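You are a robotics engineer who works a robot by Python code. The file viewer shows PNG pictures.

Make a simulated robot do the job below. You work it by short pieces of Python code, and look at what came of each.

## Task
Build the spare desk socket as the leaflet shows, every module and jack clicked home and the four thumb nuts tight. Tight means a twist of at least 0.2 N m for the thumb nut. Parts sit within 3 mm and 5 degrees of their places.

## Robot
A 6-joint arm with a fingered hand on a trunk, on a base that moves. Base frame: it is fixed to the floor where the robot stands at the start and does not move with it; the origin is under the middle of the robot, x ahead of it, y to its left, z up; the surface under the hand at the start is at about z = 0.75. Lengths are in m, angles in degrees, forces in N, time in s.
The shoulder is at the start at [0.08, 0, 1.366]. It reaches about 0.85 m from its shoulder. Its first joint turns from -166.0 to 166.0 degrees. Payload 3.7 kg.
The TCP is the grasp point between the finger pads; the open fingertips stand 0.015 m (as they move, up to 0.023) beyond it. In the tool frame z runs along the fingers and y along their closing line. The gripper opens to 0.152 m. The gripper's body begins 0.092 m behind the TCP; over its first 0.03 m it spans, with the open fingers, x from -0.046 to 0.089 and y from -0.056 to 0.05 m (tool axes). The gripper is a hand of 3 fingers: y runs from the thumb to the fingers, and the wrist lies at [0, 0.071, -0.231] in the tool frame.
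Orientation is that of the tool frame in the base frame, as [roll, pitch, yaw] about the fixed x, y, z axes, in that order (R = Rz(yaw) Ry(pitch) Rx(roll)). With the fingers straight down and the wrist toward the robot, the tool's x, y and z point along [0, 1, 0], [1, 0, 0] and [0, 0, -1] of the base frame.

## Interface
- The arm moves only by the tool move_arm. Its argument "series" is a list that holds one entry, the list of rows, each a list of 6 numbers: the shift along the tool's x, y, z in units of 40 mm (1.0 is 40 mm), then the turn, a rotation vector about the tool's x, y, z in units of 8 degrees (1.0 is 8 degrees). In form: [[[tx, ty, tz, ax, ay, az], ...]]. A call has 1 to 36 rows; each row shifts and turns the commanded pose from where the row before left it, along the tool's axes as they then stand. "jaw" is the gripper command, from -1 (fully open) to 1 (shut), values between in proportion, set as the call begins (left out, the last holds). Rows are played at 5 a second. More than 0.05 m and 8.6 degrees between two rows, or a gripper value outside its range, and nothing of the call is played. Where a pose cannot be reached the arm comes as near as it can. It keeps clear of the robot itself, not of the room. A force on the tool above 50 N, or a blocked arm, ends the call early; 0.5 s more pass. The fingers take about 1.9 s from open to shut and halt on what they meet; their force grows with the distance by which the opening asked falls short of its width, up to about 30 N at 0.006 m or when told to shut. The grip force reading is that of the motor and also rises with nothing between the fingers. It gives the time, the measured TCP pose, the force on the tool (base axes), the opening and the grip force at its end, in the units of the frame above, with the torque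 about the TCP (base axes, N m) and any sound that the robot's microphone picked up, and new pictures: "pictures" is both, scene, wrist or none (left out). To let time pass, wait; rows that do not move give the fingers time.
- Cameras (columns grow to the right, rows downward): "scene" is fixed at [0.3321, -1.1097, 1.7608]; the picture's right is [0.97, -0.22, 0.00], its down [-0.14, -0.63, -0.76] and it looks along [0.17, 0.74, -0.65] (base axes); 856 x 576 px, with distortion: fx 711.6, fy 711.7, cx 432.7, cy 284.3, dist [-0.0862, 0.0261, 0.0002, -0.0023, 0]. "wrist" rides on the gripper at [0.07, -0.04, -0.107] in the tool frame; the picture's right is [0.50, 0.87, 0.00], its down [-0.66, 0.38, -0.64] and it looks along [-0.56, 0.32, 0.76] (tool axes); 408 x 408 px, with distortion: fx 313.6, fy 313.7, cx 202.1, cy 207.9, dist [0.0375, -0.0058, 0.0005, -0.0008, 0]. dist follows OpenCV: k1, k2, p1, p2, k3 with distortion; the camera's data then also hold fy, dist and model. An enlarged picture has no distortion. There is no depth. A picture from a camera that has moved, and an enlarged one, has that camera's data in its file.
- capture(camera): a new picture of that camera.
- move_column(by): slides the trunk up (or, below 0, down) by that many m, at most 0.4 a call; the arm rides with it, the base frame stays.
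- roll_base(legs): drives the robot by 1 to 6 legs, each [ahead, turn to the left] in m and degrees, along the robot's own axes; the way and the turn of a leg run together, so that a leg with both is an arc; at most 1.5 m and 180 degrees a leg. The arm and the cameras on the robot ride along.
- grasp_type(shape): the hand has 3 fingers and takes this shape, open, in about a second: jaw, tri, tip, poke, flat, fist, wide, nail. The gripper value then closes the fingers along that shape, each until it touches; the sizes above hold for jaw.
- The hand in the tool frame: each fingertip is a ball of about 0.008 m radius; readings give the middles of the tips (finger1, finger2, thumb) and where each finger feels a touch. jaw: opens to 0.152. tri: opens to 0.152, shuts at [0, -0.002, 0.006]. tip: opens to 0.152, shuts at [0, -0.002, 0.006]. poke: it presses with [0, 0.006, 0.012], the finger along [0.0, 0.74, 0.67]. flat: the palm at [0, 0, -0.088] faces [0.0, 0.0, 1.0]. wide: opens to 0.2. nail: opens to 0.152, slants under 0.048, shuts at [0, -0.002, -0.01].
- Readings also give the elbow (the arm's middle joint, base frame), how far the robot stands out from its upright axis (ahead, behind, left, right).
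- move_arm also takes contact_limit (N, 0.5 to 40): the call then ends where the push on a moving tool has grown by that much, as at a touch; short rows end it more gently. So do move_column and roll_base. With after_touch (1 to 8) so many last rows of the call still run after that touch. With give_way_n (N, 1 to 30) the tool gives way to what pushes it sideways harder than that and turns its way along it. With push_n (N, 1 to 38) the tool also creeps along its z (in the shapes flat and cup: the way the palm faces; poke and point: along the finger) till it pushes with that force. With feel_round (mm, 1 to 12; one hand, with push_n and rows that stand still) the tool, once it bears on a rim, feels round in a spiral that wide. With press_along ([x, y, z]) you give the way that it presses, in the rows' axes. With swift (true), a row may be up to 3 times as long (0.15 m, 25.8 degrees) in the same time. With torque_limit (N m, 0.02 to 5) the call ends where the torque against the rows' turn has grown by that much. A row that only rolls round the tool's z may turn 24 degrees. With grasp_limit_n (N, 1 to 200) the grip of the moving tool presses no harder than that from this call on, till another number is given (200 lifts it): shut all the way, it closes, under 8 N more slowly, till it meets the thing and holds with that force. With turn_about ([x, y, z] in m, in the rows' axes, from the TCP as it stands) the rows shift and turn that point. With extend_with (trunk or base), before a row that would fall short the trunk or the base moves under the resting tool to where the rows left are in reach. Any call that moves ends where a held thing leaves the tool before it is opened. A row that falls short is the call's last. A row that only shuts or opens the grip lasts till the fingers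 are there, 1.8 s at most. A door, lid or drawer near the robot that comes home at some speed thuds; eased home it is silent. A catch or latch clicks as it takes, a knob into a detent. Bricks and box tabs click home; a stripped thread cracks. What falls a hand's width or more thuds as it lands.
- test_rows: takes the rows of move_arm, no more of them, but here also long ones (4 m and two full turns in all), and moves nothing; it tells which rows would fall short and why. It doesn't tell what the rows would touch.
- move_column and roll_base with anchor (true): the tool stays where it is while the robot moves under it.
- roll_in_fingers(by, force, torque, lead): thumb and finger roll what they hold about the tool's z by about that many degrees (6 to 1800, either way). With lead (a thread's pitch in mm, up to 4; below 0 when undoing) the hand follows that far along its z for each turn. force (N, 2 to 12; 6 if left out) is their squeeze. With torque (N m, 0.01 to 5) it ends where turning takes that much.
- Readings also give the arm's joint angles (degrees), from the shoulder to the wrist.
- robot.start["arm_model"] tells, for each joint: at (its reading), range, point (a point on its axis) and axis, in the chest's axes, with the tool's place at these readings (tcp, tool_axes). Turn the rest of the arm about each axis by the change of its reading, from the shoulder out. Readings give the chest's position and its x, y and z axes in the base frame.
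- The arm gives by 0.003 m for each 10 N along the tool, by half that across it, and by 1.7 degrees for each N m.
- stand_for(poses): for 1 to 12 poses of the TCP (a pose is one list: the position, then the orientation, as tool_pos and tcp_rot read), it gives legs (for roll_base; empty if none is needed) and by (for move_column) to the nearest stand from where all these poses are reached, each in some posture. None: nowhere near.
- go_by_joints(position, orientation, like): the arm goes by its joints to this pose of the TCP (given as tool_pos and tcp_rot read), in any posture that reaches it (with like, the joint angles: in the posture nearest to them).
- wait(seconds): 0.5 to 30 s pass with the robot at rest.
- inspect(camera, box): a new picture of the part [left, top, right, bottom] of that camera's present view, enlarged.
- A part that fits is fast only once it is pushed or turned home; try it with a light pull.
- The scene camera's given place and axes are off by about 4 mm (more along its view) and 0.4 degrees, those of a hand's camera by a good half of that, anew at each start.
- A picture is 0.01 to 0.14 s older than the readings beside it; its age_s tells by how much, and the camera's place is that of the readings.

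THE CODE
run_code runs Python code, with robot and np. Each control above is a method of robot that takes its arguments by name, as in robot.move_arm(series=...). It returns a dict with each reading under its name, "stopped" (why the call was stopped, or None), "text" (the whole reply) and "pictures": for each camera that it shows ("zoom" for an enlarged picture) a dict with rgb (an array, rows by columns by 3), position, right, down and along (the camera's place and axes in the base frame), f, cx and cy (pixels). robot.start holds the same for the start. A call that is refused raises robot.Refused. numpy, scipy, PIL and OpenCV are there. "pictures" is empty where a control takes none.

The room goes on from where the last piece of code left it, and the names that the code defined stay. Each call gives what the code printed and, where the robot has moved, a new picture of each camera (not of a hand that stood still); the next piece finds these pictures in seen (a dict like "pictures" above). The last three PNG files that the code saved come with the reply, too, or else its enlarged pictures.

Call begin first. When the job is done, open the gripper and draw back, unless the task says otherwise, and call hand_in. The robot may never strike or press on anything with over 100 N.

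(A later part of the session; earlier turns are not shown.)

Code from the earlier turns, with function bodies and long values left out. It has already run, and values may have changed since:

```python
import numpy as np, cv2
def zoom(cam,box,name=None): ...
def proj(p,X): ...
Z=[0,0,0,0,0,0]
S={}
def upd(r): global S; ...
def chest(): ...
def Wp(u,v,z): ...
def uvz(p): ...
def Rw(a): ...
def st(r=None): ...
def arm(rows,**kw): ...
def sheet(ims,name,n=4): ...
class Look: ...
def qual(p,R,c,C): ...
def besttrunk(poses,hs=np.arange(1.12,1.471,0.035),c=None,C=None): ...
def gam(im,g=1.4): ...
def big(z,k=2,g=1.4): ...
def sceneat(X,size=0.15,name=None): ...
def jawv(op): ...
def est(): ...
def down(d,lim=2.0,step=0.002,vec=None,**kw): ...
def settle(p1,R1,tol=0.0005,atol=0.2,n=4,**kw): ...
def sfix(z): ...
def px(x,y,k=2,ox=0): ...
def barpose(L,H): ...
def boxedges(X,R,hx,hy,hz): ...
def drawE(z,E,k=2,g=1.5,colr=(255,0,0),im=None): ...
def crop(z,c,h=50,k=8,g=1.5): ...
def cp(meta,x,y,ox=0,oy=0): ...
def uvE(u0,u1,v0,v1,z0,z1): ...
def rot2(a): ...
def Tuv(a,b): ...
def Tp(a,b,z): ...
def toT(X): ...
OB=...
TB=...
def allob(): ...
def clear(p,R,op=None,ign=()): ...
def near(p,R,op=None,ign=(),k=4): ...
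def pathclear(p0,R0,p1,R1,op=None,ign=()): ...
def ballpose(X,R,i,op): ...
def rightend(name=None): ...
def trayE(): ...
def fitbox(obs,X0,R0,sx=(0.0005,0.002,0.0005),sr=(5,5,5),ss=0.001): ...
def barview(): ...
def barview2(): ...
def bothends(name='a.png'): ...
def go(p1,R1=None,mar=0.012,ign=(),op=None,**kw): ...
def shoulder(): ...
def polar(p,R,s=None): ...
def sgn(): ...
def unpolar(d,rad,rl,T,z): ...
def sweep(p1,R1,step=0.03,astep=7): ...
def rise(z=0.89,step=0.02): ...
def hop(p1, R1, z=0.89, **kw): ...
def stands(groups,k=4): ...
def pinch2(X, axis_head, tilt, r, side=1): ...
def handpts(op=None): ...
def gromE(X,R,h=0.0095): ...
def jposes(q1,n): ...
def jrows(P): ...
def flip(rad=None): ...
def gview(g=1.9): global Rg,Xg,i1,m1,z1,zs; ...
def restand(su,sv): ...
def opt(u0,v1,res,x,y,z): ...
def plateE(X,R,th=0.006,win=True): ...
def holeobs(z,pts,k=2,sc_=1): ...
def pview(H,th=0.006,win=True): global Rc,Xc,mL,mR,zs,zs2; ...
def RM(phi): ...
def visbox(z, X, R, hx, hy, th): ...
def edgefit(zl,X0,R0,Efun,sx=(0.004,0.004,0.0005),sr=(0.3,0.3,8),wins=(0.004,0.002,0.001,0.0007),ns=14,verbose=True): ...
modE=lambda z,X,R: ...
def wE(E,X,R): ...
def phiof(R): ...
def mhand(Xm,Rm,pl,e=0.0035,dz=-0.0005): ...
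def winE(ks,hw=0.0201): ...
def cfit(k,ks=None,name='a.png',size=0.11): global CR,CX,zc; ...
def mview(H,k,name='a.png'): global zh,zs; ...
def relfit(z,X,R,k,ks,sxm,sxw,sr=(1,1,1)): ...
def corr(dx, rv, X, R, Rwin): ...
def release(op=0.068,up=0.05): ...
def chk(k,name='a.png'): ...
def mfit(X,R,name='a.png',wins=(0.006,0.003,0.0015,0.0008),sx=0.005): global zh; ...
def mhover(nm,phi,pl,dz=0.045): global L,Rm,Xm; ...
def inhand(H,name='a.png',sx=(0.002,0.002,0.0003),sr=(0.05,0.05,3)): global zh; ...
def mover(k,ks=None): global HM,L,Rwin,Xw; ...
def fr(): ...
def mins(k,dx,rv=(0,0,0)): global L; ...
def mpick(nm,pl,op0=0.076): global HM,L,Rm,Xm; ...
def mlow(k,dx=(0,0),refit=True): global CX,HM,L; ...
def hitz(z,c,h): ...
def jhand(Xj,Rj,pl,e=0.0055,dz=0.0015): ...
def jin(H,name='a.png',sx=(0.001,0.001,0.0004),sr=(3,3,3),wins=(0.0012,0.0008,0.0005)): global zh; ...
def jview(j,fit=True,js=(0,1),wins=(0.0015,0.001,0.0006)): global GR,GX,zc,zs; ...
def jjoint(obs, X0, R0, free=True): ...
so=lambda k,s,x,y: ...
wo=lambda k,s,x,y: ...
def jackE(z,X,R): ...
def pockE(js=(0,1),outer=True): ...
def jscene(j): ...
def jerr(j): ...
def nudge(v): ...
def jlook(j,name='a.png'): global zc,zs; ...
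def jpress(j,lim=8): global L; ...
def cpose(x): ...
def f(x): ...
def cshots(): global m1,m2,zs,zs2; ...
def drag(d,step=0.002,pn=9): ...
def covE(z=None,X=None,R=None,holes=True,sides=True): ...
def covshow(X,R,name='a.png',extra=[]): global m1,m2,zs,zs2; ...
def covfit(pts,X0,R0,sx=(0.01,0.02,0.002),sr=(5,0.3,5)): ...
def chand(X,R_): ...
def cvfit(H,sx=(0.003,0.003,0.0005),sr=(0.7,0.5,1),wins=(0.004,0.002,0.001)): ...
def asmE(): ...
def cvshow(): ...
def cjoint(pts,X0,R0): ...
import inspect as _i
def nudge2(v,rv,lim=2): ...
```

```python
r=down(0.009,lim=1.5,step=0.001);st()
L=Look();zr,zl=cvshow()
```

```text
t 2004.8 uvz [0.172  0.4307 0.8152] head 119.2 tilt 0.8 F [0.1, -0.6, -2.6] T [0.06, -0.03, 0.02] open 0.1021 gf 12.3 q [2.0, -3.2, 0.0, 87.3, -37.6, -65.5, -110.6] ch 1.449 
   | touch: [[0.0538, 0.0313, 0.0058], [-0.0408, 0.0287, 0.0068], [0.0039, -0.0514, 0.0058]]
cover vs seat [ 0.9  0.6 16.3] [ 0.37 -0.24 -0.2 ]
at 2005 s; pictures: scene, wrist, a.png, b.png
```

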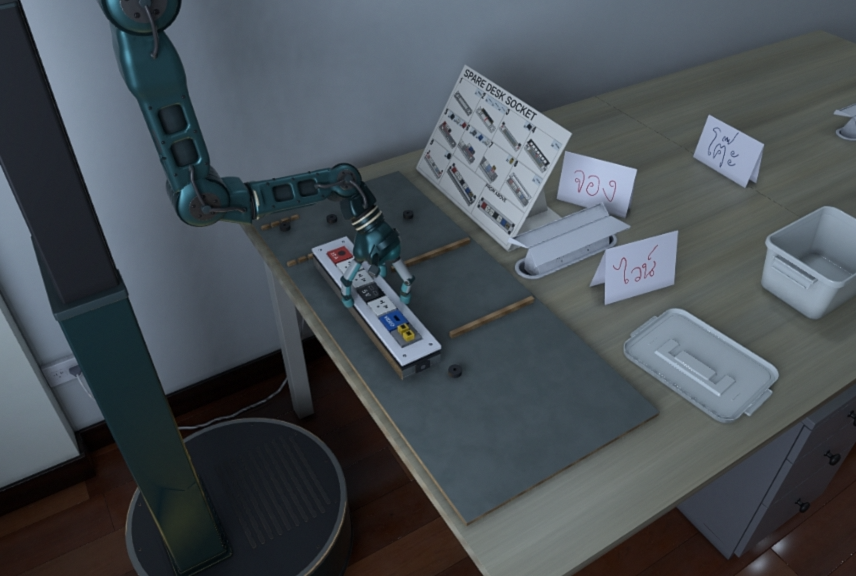

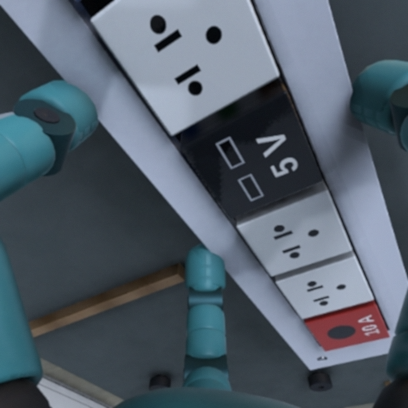

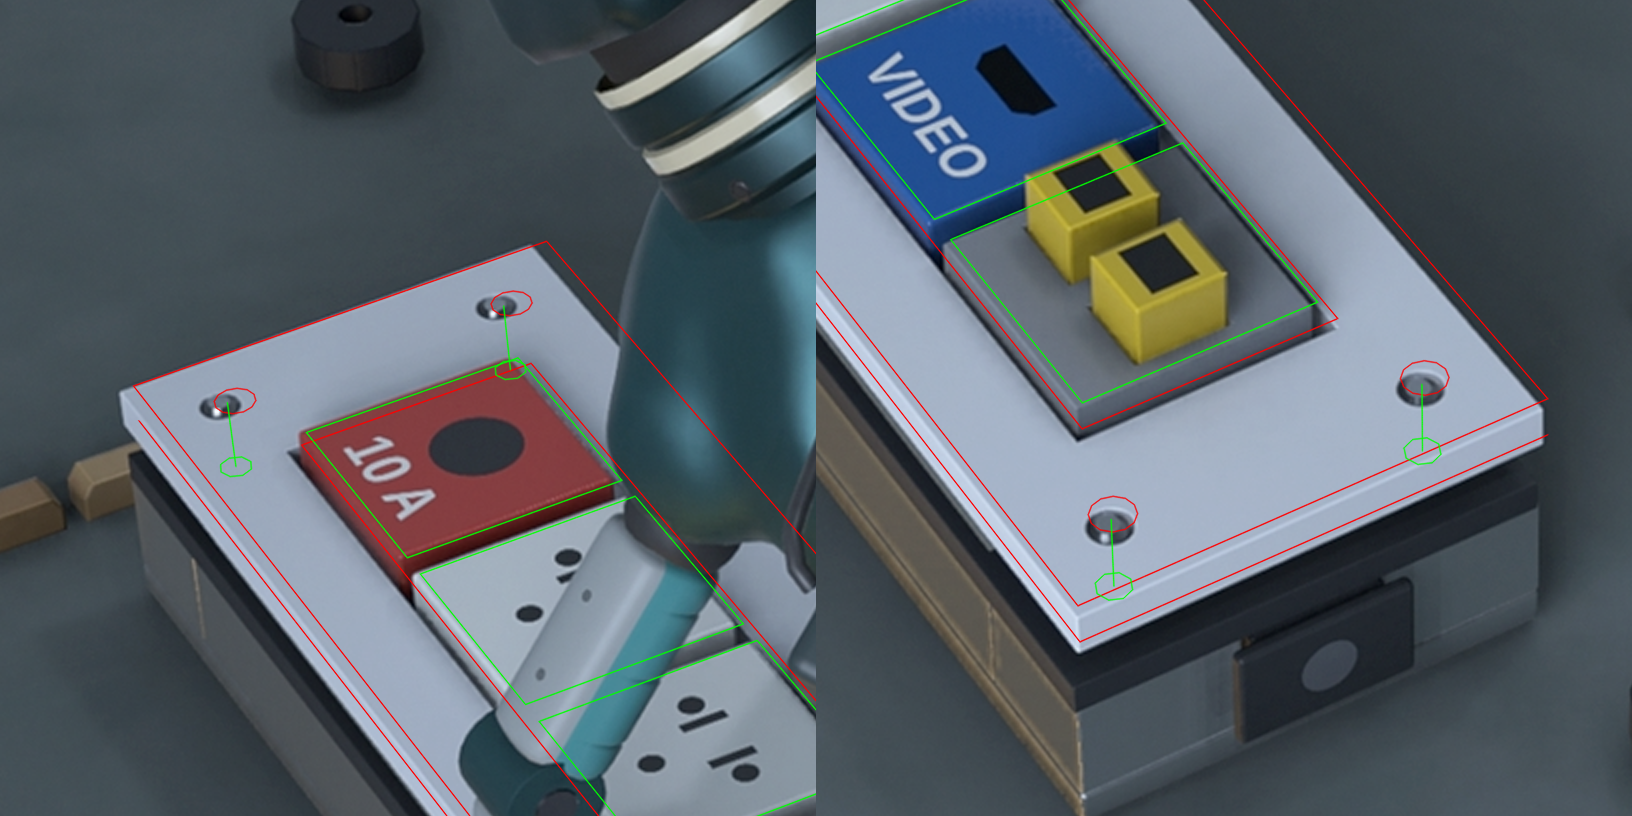

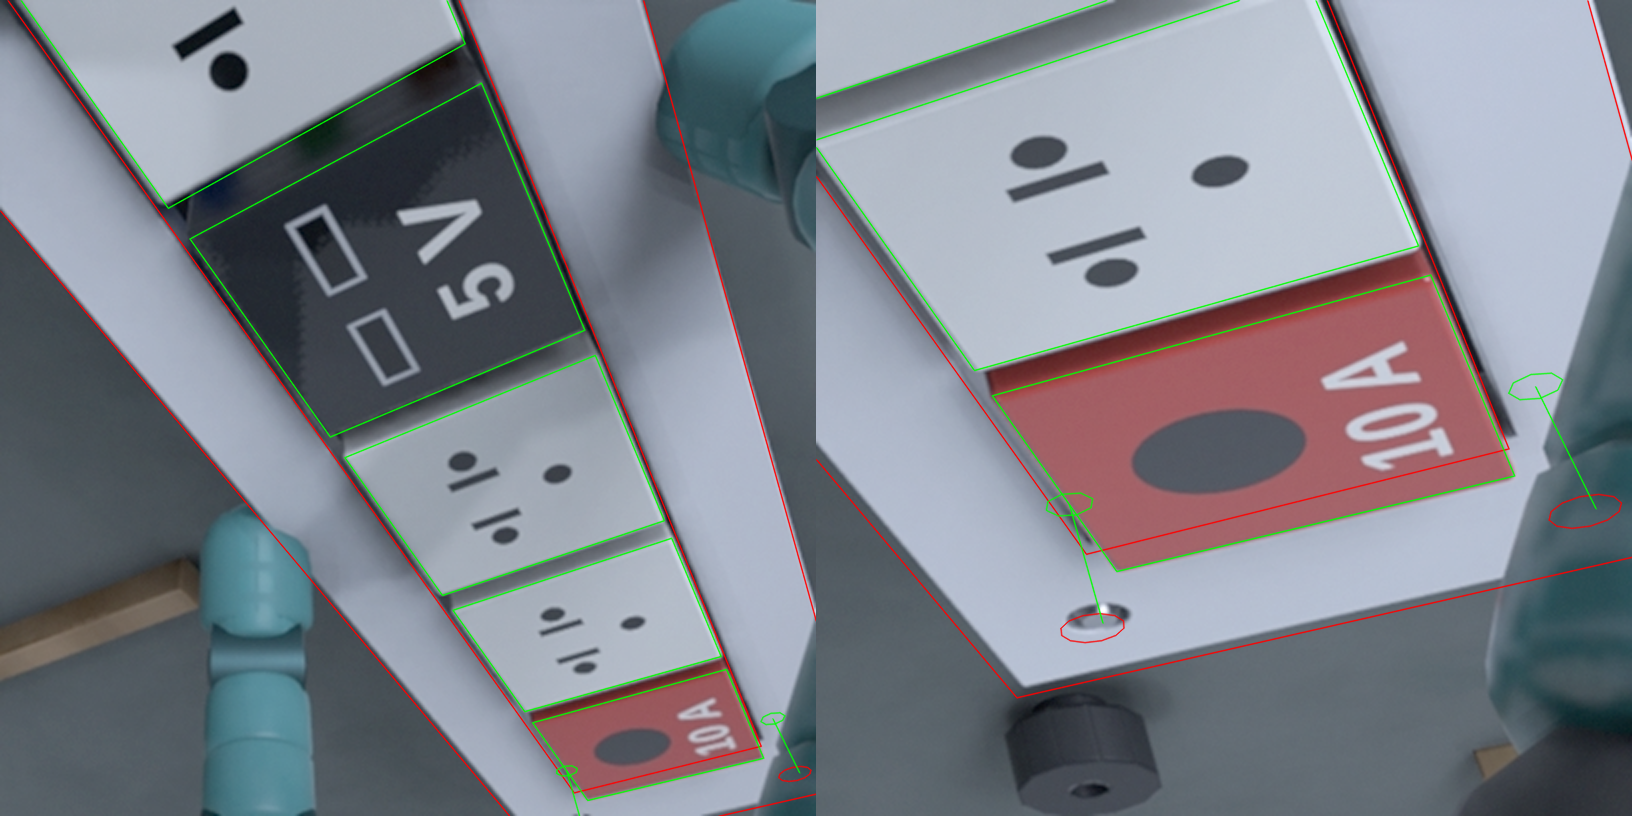

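```python
r=down(0.009,lim=3,step=0.001);st()
L=Look();zr,zl=cvshow()
```

```text
t 2007.9 uvz [0.17   0.4303 0.8072] head 119.2 tilt 0.8 F [0.6, 0.5, 0.4] T [0.0, 0.02, 0.0] open 0.0992 gf 16.1 q [1.9, -2.9, 0.0, 85.3, -38.1, -64.2, -109.4] ch 1.449 STOP:stopped in row 9: the force on the tool changed by as much as was asked; the commanded pose now lies on the row's line, as far along as the tool got
   | touch: [[0.0551, 0.0326, 0.0058], [-0.0403, 0.0285, 0.0072], [0.0052, -0.0517, 0.0051]]
   | stopped in row 9: the force on the tool changed by as much as was asked; the commanded pose now lies on the row's line, as far along as the tool got
cover vs seat [-0.   0.3  8.5] [ 0.31 -0.29 -0.17]
at 2008 s; pictures: scene, wrist, a.png, b.png
```

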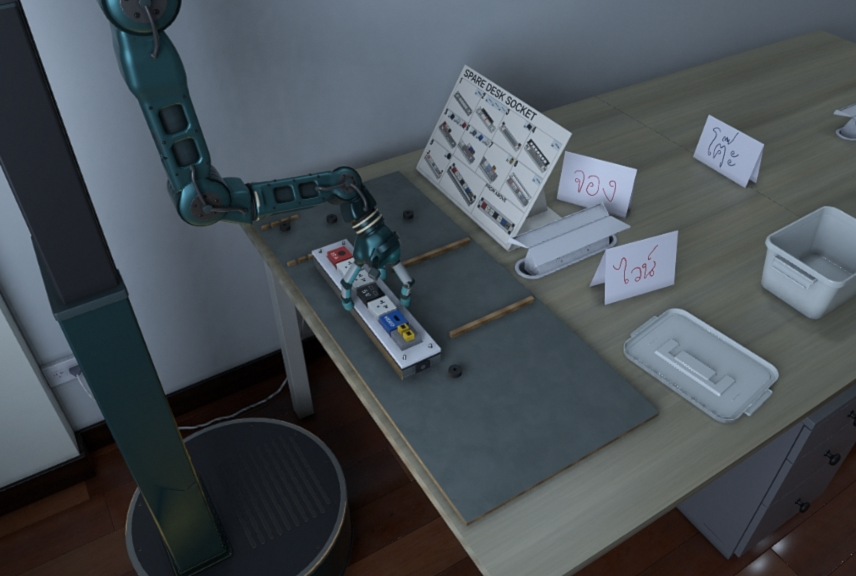

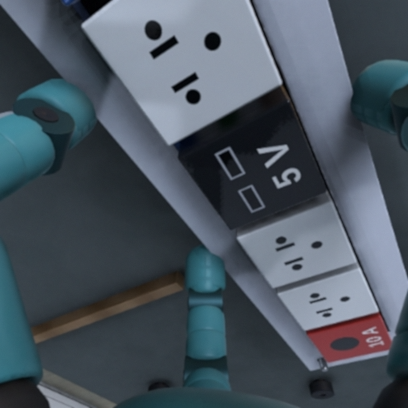

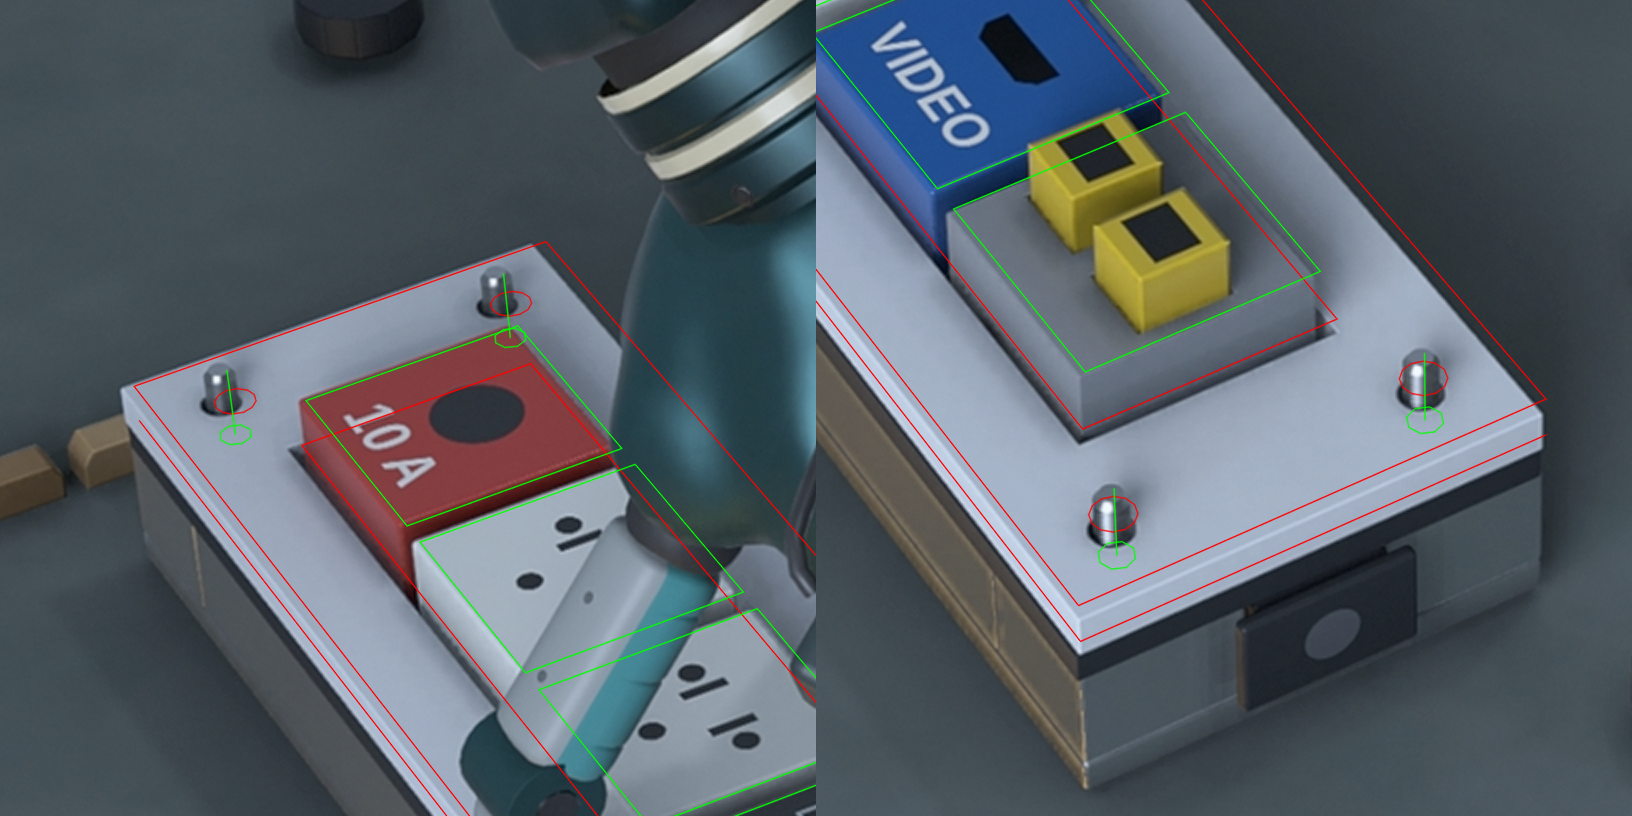

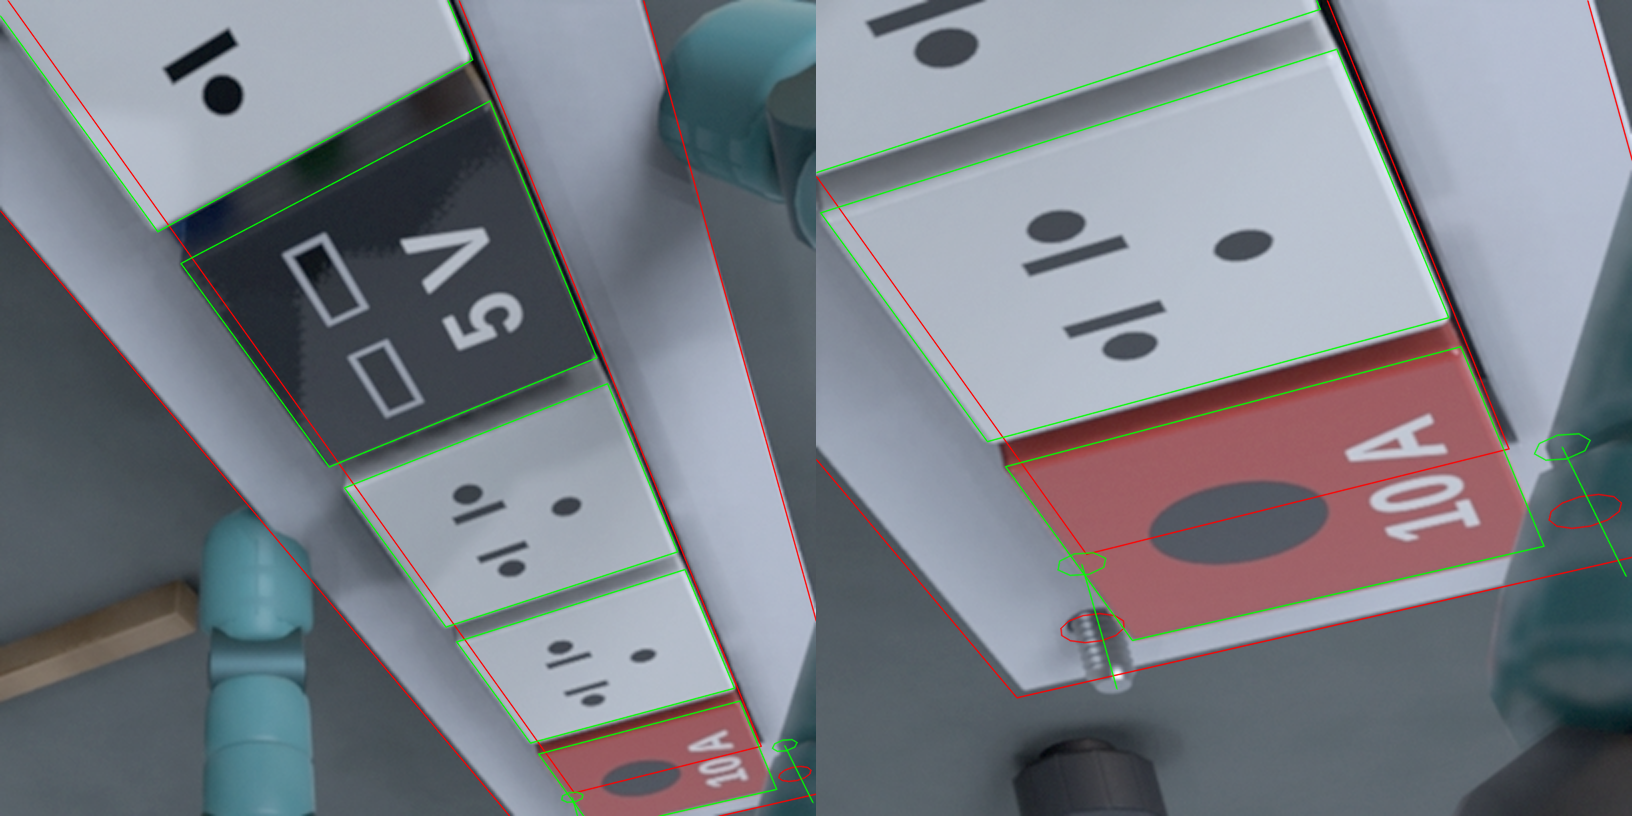

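```python
release(0.135,0.07);st()
r=robot.inspect(camera='scene',box=[440,140,540,240]);z=r['pictures']['zoom'];print(z['rgb'].shape)
from PIL import Image
Image.fromarray(z['rgb']).resize((1000,1000),Image.BICUBIC).save('a.png')
print(OB);print(TB)
```

```text
t 2010.7 uvz [0.17   0.4303 0.8074] head 119.2 tilt 0.8 F [-0.16, 0.05, 0.05] T [0.0, 0.0, 0.01] open 0.1361 gf 0.0 q [1.9, -2.8, 0.0, 85.4, -38.1, -64.3, -109.5] ch 1.449 
t 2013.3 uvz [0.1711 0.4301 0.876 ] head 119.2 tilt 0.8 F [0.2, -0.1, 0.4] T [-0.03, 0.0, 0.02] open 0.1361 gf 0.1 q [2.0, -4.2, 0.0, 101.8, -34.8, -76.4, -119.1] ch 1.449 
(575, 856, 3)
{'mat': (0.2, 0.516, 0, 0.48, 0.209, 0.7605), 'table': (0.2, 0.9, 0, 2, 0.61, 0.75), 'nut1': (-0.1905, 0.3655, 0, 0.012, 0.012, 0.776), 'nut2': (-0.1615, 0.4735, 45, 0.0115, 0.0115, 0.776), 'nut3': (-0.078, 0.645, 0, 0.012, 0.012, 0.773), 'nut4': (0.4015, 0.456, 0, 0.012, 0.012, 0.773), 'rack1': (-0.22, 0.367, 0, 0.005, 0.05, 0.77), 'rack2': (-0.058, 0.365, 0, 0.005, 0.045, 0.769), 'bat1': (0.078, 0.61, 0, 0.005, 0.1, 0.7725), 'bat2': (0.3205, 0.61, 0, 0.005, 0.1, 0.7725), 'leaflet': (-0.05, 0.85, 0, 0.22, 0.078, 1.05), 'flaps': (0.225, 0.9, 0, 0.055, 0.151, 0.822), 'card': (0.375, 0.92, 0, 0.04, 0.08, 0.89), 'lid': (0.65, 0.9, 0, 0.15, 0.13, 0.78)}
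{'t_floor': (0, 0, 0, 0.1995, 0.042, 0.7695), 't_near': (0, -0.04, 0, 0.1995, 0.002, 0.789), 't_far': (0, 0.04, 0, 0.1995, 0.002, 0.789), 't_combL': (-0.11, 0, 0, 0.004, 0.034, 0.7775), 't_combR': (0.11, 0, 0, 0.004, 0.034, 0.7775), 't_stopL': (-0.1345, 0, 0, 0.003, 0.027, 0.7745), 't_stopR': (0.1345, 0, 0, 0.003, 0.027, 0.7745), 'green': (0, 0, 0, 0.13, 0.0015, 0.7835), 't_blockLn': (-0.1855, -0.0275, 0, 0.014, 0.0145, 0.789), 'studLn': (-0.18575, -0.028, 0, 0.003, 0.003, 0.81), 't_blockLf': (-0.1855, 0.0275, 0, 0.014, 0.0145, 0.789), 'studLf': (-0.18575, 0.028, 0, 0.003, 0.003, 0.81), 't_blockRn': (0.1855, -0.0275, 0, 0.014, 0.0145, 0.789), 'studRn': (0.18575, -0.028, 0, 0.003, 0.003, 0.81), 't_blockRf': (0.1855, 0.0275, 0, 0.014, 0.0145, 0.789), 'studRf': (0.18575, 0.028, 0, 0.003, 0.003, 0.81), 'brown': (0, -0.018, 0, 0.13, 0.0015, 0.7835), 'bluebar': (0, 0.018, 0, 0.13, 0.0015, 0.7835), 'gromR': (0.18525, 0, 0, 0.0175, 0.016, 0.789), 'gromL': (-0.18525, 0, 0, 0.0175, 0.016, 0.789), 'carrier': (0, 0, 0, 0.2, 0.042, 0.795), 'm0': (-0.144, 0, 0, 0.0213, 0.0213, 0.814), 'm1': (-0.09599999999999999, 0, 0, 0.0213, 0.0213, 0.814), 'm2': (-0.04799999999999999, 0, 0, 0.0213, 0.0213, 0.814), 'm3': (2.7755575615628914e-17, 0, 0, 0.0213, 0.0213, 0.814), 'm4': (0.048000000000000015, 0, 0, 0.0213, 0.0213, 0.814), 'm5': (0.096, 0, 0, 0.0213, 0.0213, 0.814), 'm6': (0.14400000000000004, 0, 0, 0.0213, 0.0213, 0.814), 'j0': (0.13345000000000004, 0, 0, 0.0073, 0.0083, 0.827), 'j1': (0.15455000000000005, 0, 0, 0.0073, 0.0083, 0.827)}
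at 2013 s; pictures: scene, wrist, a.png
```

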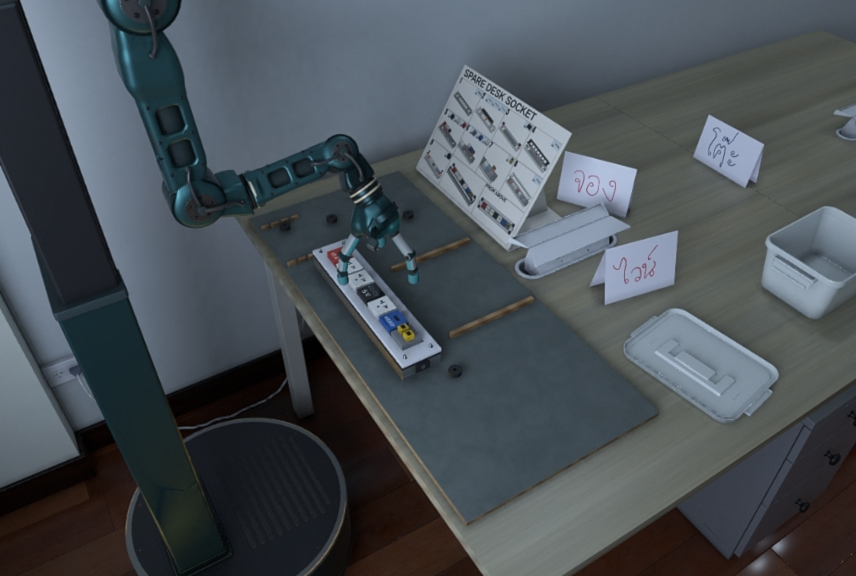

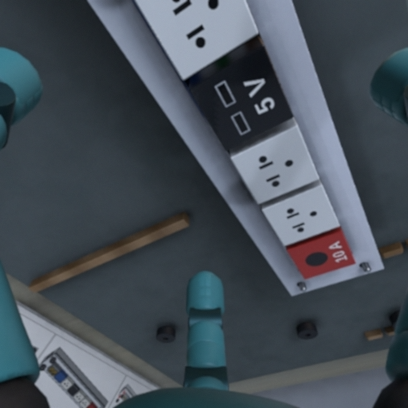

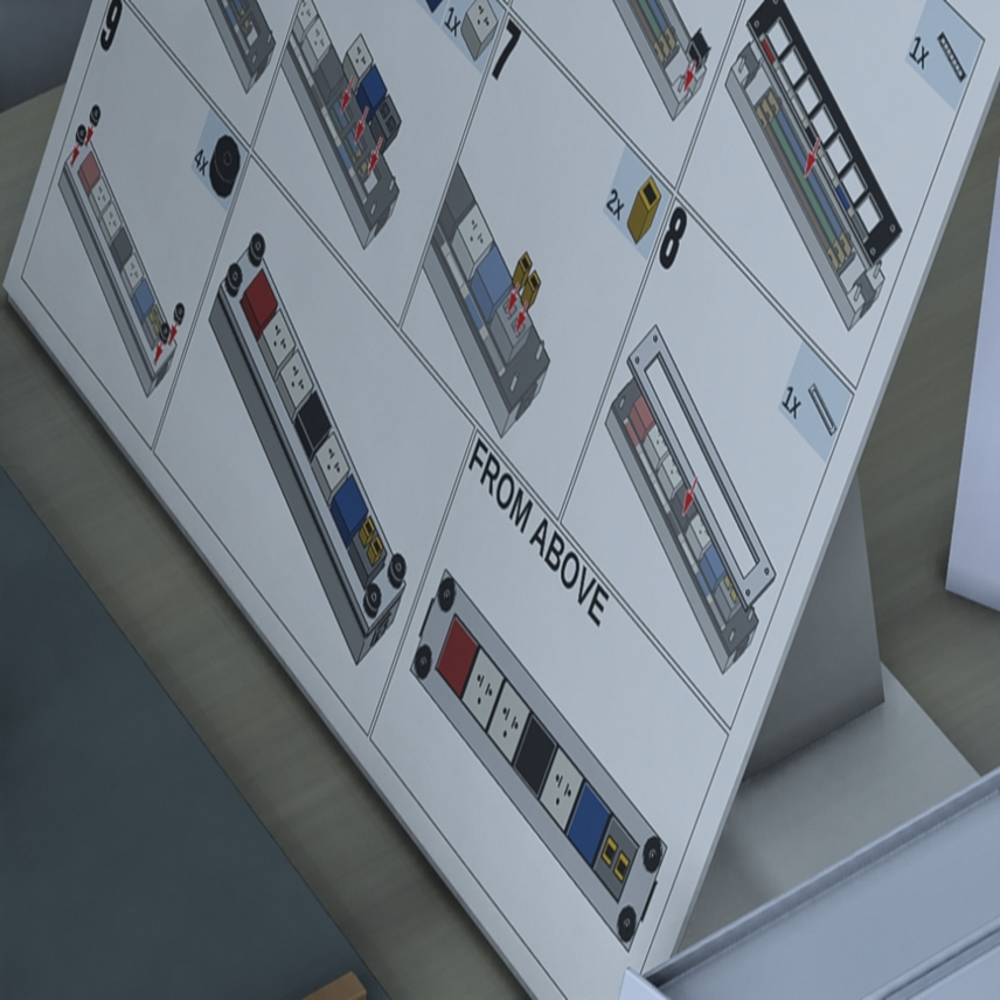

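```python
TB['cover']=(0,0,0,0.2,0.042,0.803)
a=zoom('scene',[415,135,475,185])
print(a['rgb'].shape)
b=sceneat(Wp(0.4015,0.456,0.77),0.05)
sheet([gam(np.array(Image.fromarray(a['rgb']).resize((1640,1100),Image.BICUBIC)),1.8)],'a.png',1)
Image.fromarray(gam(b['rgb'],2)).save('b.png')
```

```text
(575, 856, 3)
at 2013 s; pictures: a.png, b.png
```

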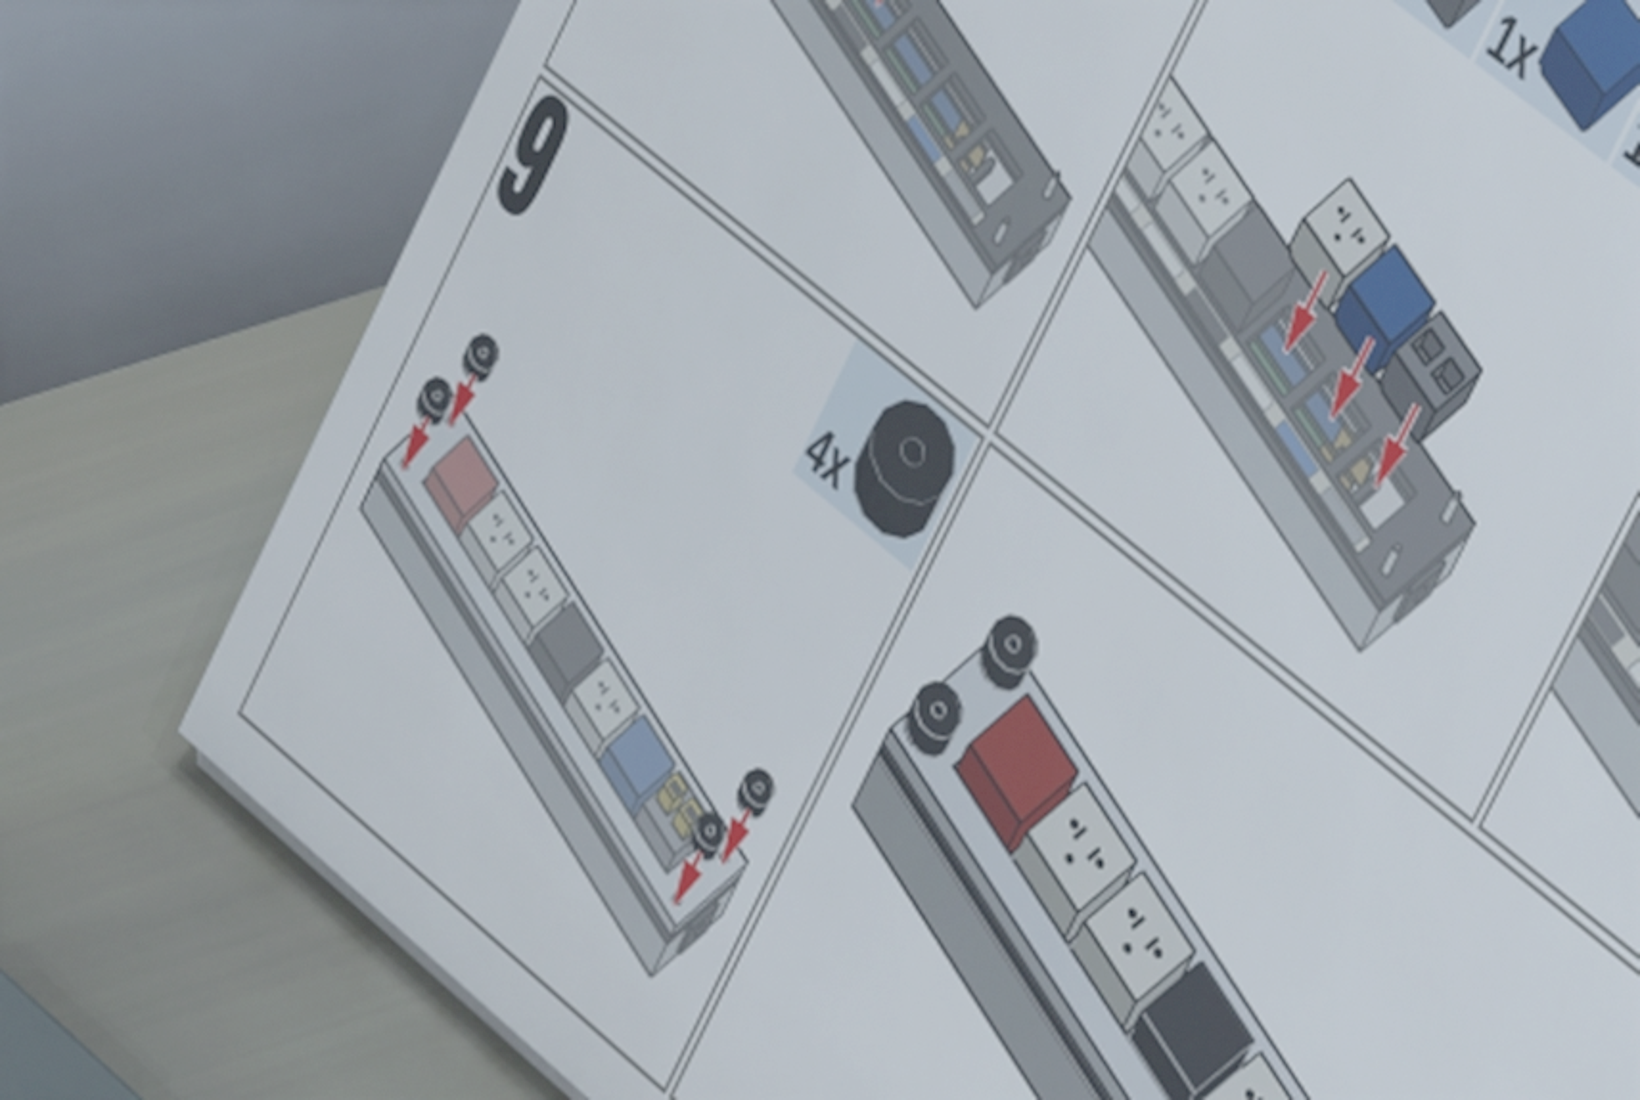

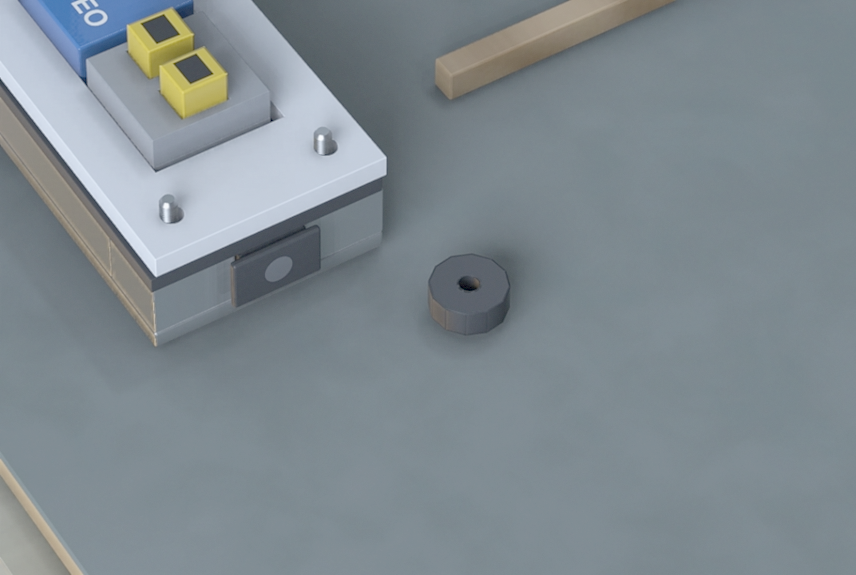

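```python
rise(0.90)
r=upd(robot.grasp_type(shape='tip'));print(r['text'])
arm([Z]*3,jaw=jawv(0.06));print(S['fingertips'],S['opening'])
N4=Wp(0.4015,0.456,0.7755)
for hd in(80,90,100,110):print(hd,near(N4+[0,0,0.001],Rw(hd),0.04,('nut4','mat','table')),qual(N4,Rw(hd),*chest())[0])
print(besttrunk([(N4,Rw(95)),(N4+[0,0,0.1],Rw(95)),(Tp(0.186,0.028,0.82),Rw(117)),(Tp(0.186,-0.028,0.82),Rw(63))]))
hop(N4,Rw(95),z=0.89);go(N4+[0,0,0.065],Rw(95));st()
L=Look();z1=L.at(N4,0.06);z2=sfix(sceneat(N4,0.05))
sheet([big(z1['rgb'],2,1.8) if 0 else np.array(Image.fromarray(gam(z1['rgb'],1.8)).resize((816,816),Image.BICUBIC)),crop(z2,proj(z2,N4),102,4,1.8)[0]],'a.png',2)
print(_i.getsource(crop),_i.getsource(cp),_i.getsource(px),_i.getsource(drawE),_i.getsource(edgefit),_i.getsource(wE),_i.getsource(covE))
```

```text
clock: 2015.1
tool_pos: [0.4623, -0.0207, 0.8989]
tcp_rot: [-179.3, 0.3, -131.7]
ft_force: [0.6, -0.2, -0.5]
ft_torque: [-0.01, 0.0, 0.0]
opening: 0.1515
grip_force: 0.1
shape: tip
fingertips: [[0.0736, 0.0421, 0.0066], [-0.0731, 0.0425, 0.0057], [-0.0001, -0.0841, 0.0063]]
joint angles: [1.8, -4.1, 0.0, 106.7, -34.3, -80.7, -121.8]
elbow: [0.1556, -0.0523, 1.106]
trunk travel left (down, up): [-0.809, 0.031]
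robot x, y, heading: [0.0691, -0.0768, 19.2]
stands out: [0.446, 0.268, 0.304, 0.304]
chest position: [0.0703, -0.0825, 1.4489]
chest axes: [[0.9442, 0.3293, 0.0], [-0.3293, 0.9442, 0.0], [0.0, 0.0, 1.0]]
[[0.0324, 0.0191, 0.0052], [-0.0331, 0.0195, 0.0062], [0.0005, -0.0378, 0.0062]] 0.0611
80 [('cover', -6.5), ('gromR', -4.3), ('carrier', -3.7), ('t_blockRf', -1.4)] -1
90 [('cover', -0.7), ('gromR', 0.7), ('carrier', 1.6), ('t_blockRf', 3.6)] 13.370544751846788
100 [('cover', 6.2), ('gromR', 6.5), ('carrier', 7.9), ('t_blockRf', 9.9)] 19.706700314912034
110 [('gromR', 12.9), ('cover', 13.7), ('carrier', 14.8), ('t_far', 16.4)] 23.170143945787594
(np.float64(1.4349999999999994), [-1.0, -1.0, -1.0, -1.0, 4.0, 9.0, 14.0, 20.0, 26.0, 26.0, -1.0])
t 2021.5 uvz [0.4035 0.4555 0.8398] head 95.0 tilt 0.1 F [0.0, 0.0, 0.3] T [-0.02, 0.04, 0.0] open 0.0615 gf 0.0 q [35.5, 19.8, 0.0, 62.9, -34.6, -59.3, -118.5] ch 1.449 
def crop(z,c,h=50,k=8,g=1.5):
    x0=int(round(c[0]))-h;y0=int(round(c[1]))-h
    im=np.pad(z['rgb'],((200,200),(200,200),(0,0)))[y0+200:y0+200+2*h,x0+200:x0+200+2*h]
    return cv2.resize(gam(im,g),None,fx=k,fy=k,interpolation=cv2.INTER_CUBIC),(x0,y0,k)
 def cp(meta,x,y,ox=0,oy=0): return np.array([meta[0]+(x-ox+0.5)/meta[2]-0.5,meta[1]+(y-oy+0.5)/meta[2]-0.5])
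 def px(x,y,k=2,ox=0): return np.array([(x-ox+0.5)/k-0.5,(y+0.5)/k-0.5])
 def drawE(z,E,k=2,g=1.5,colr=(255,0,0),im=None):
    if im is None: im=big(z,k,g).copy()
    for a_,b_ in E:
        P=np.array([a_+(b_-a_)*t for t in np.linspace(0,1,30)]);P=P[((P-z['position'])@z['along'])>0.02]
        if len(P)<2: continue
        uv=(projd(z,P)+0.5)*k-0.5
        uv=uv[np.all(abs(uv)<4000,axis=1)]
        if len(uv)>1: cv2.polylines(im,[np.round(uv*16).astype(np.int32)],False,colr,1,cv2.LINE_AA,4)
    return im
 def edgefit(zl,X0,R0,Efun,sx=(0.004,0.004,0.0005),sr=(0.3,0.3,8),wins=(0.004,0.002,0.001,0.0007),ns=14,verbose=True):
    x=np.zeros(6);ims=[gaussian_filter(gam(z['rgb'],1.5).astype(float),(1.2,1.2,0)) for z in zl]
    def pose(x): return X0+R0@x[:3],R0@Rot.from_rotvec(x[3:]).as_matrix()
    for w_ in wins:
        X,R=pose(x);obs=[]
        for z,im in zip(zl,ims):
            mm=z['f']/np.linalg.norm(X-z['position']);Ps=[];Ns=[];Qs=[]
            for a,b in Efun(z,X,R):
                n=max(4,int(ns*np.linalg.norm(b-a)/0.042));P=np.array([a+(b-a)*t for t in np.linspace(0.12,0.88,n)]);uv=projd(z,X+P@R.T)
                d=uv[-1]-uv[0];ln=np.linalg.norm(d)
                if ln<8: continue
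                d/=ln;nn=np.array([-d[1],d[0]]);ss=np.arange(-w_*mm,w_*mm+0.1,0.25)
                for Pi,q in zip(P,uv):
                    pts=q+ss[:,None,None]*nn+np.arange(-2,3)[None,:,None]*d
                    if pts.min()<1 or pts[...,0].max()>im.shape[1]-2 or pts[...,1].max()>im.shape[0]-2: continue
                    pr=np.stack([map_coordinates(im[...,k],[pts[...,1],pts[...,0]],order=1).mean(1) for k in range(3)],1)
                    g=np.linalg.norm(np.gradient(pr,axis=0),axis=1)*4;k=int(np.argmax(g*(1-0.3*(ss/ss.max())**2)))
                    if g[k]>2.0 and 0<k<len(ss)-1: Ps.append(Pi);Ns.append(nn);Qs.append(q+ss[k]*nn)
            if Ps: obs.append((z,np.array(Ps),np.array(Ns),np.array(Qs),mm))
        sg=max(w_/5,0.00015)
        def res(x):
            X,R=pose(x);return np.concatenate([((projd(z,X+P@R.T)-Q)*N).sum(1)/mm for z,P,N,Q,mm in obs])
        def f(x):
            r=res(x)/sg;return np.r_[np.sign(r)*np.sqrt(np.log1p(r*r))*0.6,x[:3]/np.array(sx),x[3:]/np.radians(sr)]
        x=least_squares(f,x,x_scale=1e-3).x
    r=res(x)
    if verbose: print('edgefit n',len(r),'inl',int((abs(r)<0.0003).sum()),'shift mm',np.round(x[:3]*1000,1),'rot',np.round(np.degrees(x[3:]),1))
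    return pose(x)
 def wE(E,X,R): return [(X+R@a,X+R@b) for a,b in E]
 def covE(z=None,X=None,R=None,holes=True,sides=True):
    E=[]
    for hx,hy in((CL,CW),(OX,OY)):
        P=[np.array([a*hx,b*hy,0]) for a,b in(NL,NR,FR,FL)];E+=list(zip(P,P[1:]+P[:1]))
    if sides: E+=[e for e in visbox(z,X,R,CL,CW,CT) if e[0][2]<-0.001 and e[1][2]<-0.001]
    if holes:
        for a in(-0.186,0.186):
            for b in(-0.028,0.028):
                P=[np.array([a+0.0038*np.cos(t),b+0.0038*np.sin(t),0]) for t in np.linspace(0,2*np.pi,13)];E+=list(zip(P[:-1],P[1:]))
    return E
at 2022 s; pictures: scene, wrist, a.png
```

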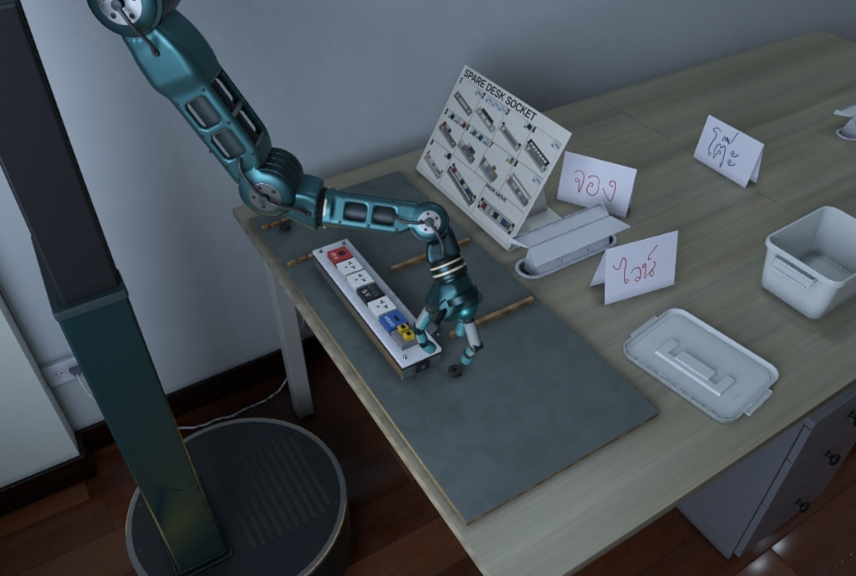

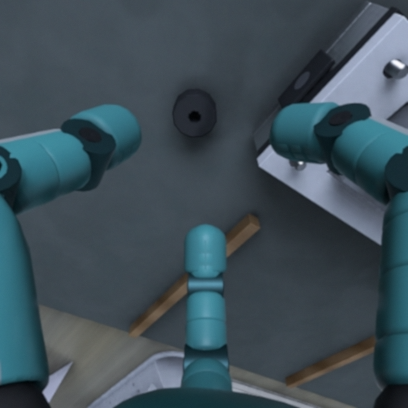

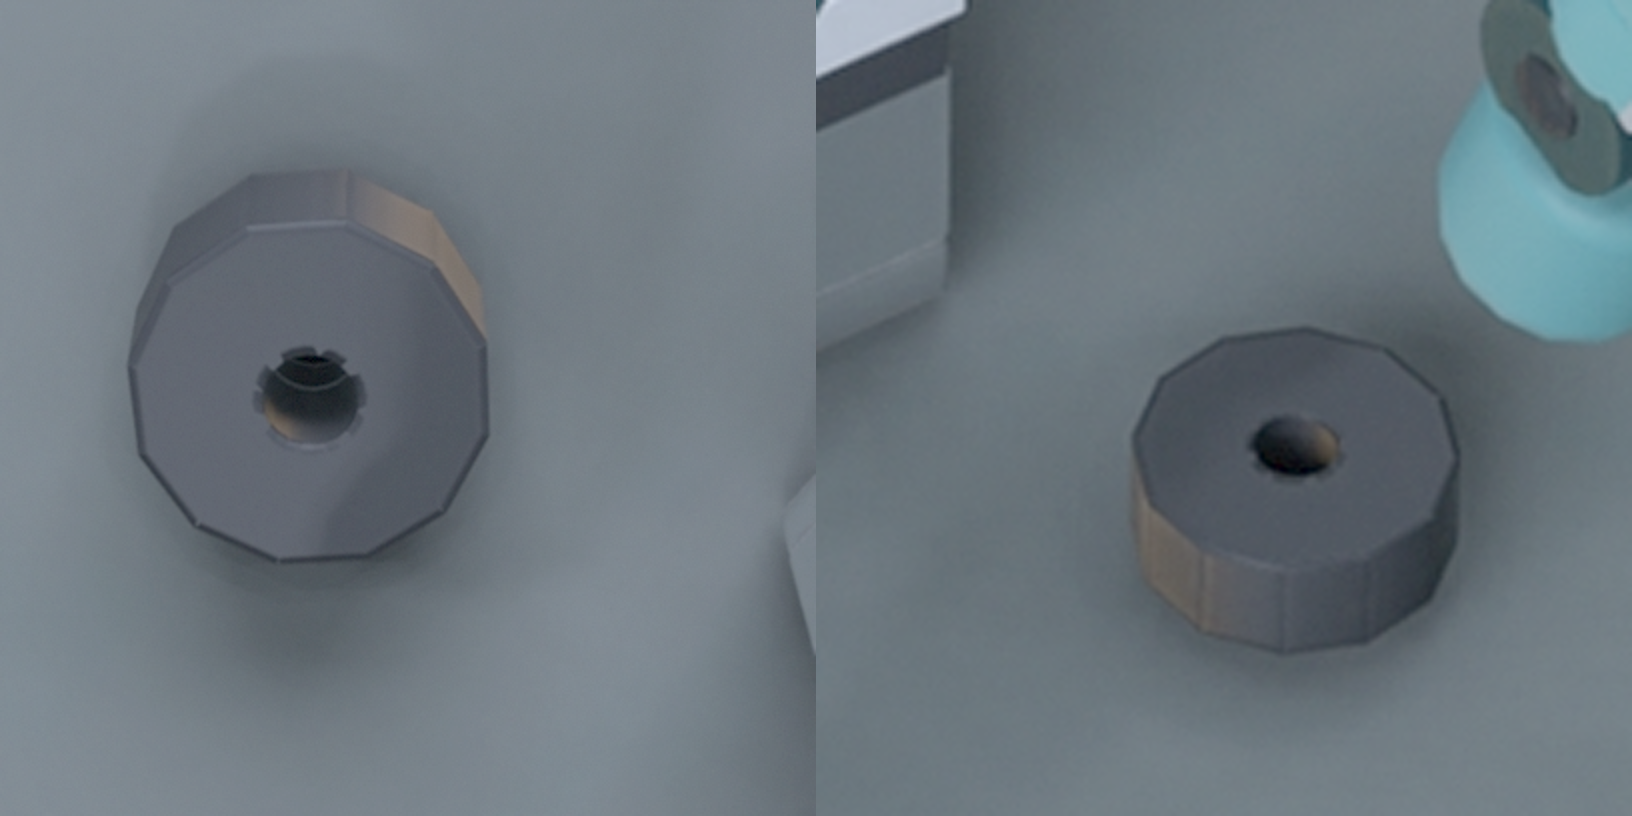

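```python
mS=crop(z2,proj(z2,N4),102,4,1.8)[1]
Wv=np.array([px(*q) for q in [(249,225),(348,219),(434,264),(487,344),(489,435),(444,514),(368,556),(278,561),(195,526),(139,455),(130,367),(167,284)]])
Sv=np.array([cp(mS,x,y,816) for x,y in [(1305,327),(1385,349),(1444,396),(1460,456),(1437,515),(1369,556),(1285,567),(1204,545),(1148,496),(1133,436),(1160,378),(1224,338)]])
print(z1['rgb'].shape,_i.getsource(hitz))
for zz in(0.772,0.7755,0.779,0.782):
    A=np.array([hitz(z1,q,zz) for q in Wv]);B=np.array([hitz(z2,q,zz) for q in Sv])
    print(zz,np.round(uvz(A.mean(0)),4),np.linalg.norm(A-A.mean(0),axis=1).mean().round(5),np.round(uvz(B.mean(0)),4),np.linalg.norm(B-B.mean(0),axis=1).mean().round(5))
T=hitz(z2,cp(mS,1285,567,816),0.7755)
for h in(0.008,0.009,0.010,0.012):print(h,proj(z2,T-[0,0,h])-cp(mS,1284,652,816))
T=hitz(z1,px(348,219),0.7755)
for h in(0.008,0.009,0.010,0.012):print(h,proj(z1,T-[0,0,h])-px(348,169))
```

```text
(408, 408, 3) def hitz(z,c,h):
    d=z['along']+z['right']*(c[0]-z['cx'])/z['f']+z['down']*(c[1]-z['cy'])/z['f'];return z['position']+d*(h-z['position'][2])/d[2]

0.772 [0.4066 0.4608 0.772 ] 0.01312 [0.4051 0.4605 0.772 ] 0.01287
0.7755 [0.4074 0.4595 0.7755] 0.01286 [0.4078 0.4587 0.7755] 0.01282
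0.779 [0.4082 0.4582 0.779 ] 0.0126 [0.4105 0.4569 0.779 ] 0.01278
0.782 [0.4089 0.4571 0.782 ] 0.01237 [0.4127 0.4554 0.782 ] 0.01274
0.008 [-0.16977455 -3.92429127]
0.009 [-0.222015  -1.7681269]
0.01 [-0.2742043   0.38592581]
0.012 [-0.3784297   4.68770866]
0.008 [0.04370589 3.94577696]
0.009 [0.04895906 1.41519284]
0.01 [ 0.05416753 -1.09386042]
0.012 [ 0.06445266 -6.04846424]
at 2022 s; pictures: none, as the robot has not moved
```

```python
NR_=0.01294;NH=0.015;NT=0.0097
N4=Wp(0.4075,0.4592,0.7755);OB['nut4']=(0.4075,0.4592,0,0.012,0.012,0.7755)
arm([Z]*2,jaw=jawv(0.040))
Rg=Rw(108);pg=N4+[0,0,0.0025]
print(near(pg,Rg,0.04,('nut4','table')))
go(pg+[0,0,0.03],Rg);L=settle(pg+[0,0,0.02],Rg)
r=down(0.02,lim=2,step=0.004);L=settle(pg,Rg,contact_limit=2);st();print(fr())
def nutE(z=None,X=None,R=None,hole=True):
    P=[np.array([NR_*np.cos(t),NR_*np.sin(t),0]) for t in np.radians(np.arange(13)*30)];E=list(zip(P[:-1],P[1:]))
    if hole:
        P=[np.array([0.0034*np.cos(t),0.0034*np.sin(t),0]) for t in np.radians(np.arange(13)*30)];E+=list(zip(P[:-1],P[1:]))
    return E
z1=L.at(N4,0.06);z2=sfix(sceneat(N4,0.05))
sheet([drawE(z1,wE(nutE(),N4,np.eye(3)),2,1.8),crop(z2,proj(z2,N4),136,3,1.8)[0]],'a.png',2)
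```

```text
[('mat', 2.2), ('gromR', 17.7), ('cover', 18.4), ('carrier', 19.6)]
settle 3 err uvz mm [-1.2  0.2  1. ] rot [ 0.16 -0.24  0.06]
settle 3 err uvz mm [ 0.5  1.2 -0.1] rot [-0.23  0.    0.09]
t 2033.2 uvz [0.4073 0.4579 0.7774] head 107.8 tilt 0.3 F [-0.05, 0.23, -0.05] T [0.0, 0.03, 0.01] open 0.0393 gf 0.0 q [37.5, 24.6, 0.0, 40.0, -38.1, -36.1, -119.6] ch 1.449 
([28.0, 28.7, 28.0], [False, False, False], 0.0)
at 2033 s; pictures: scene, wrist, a.png
```

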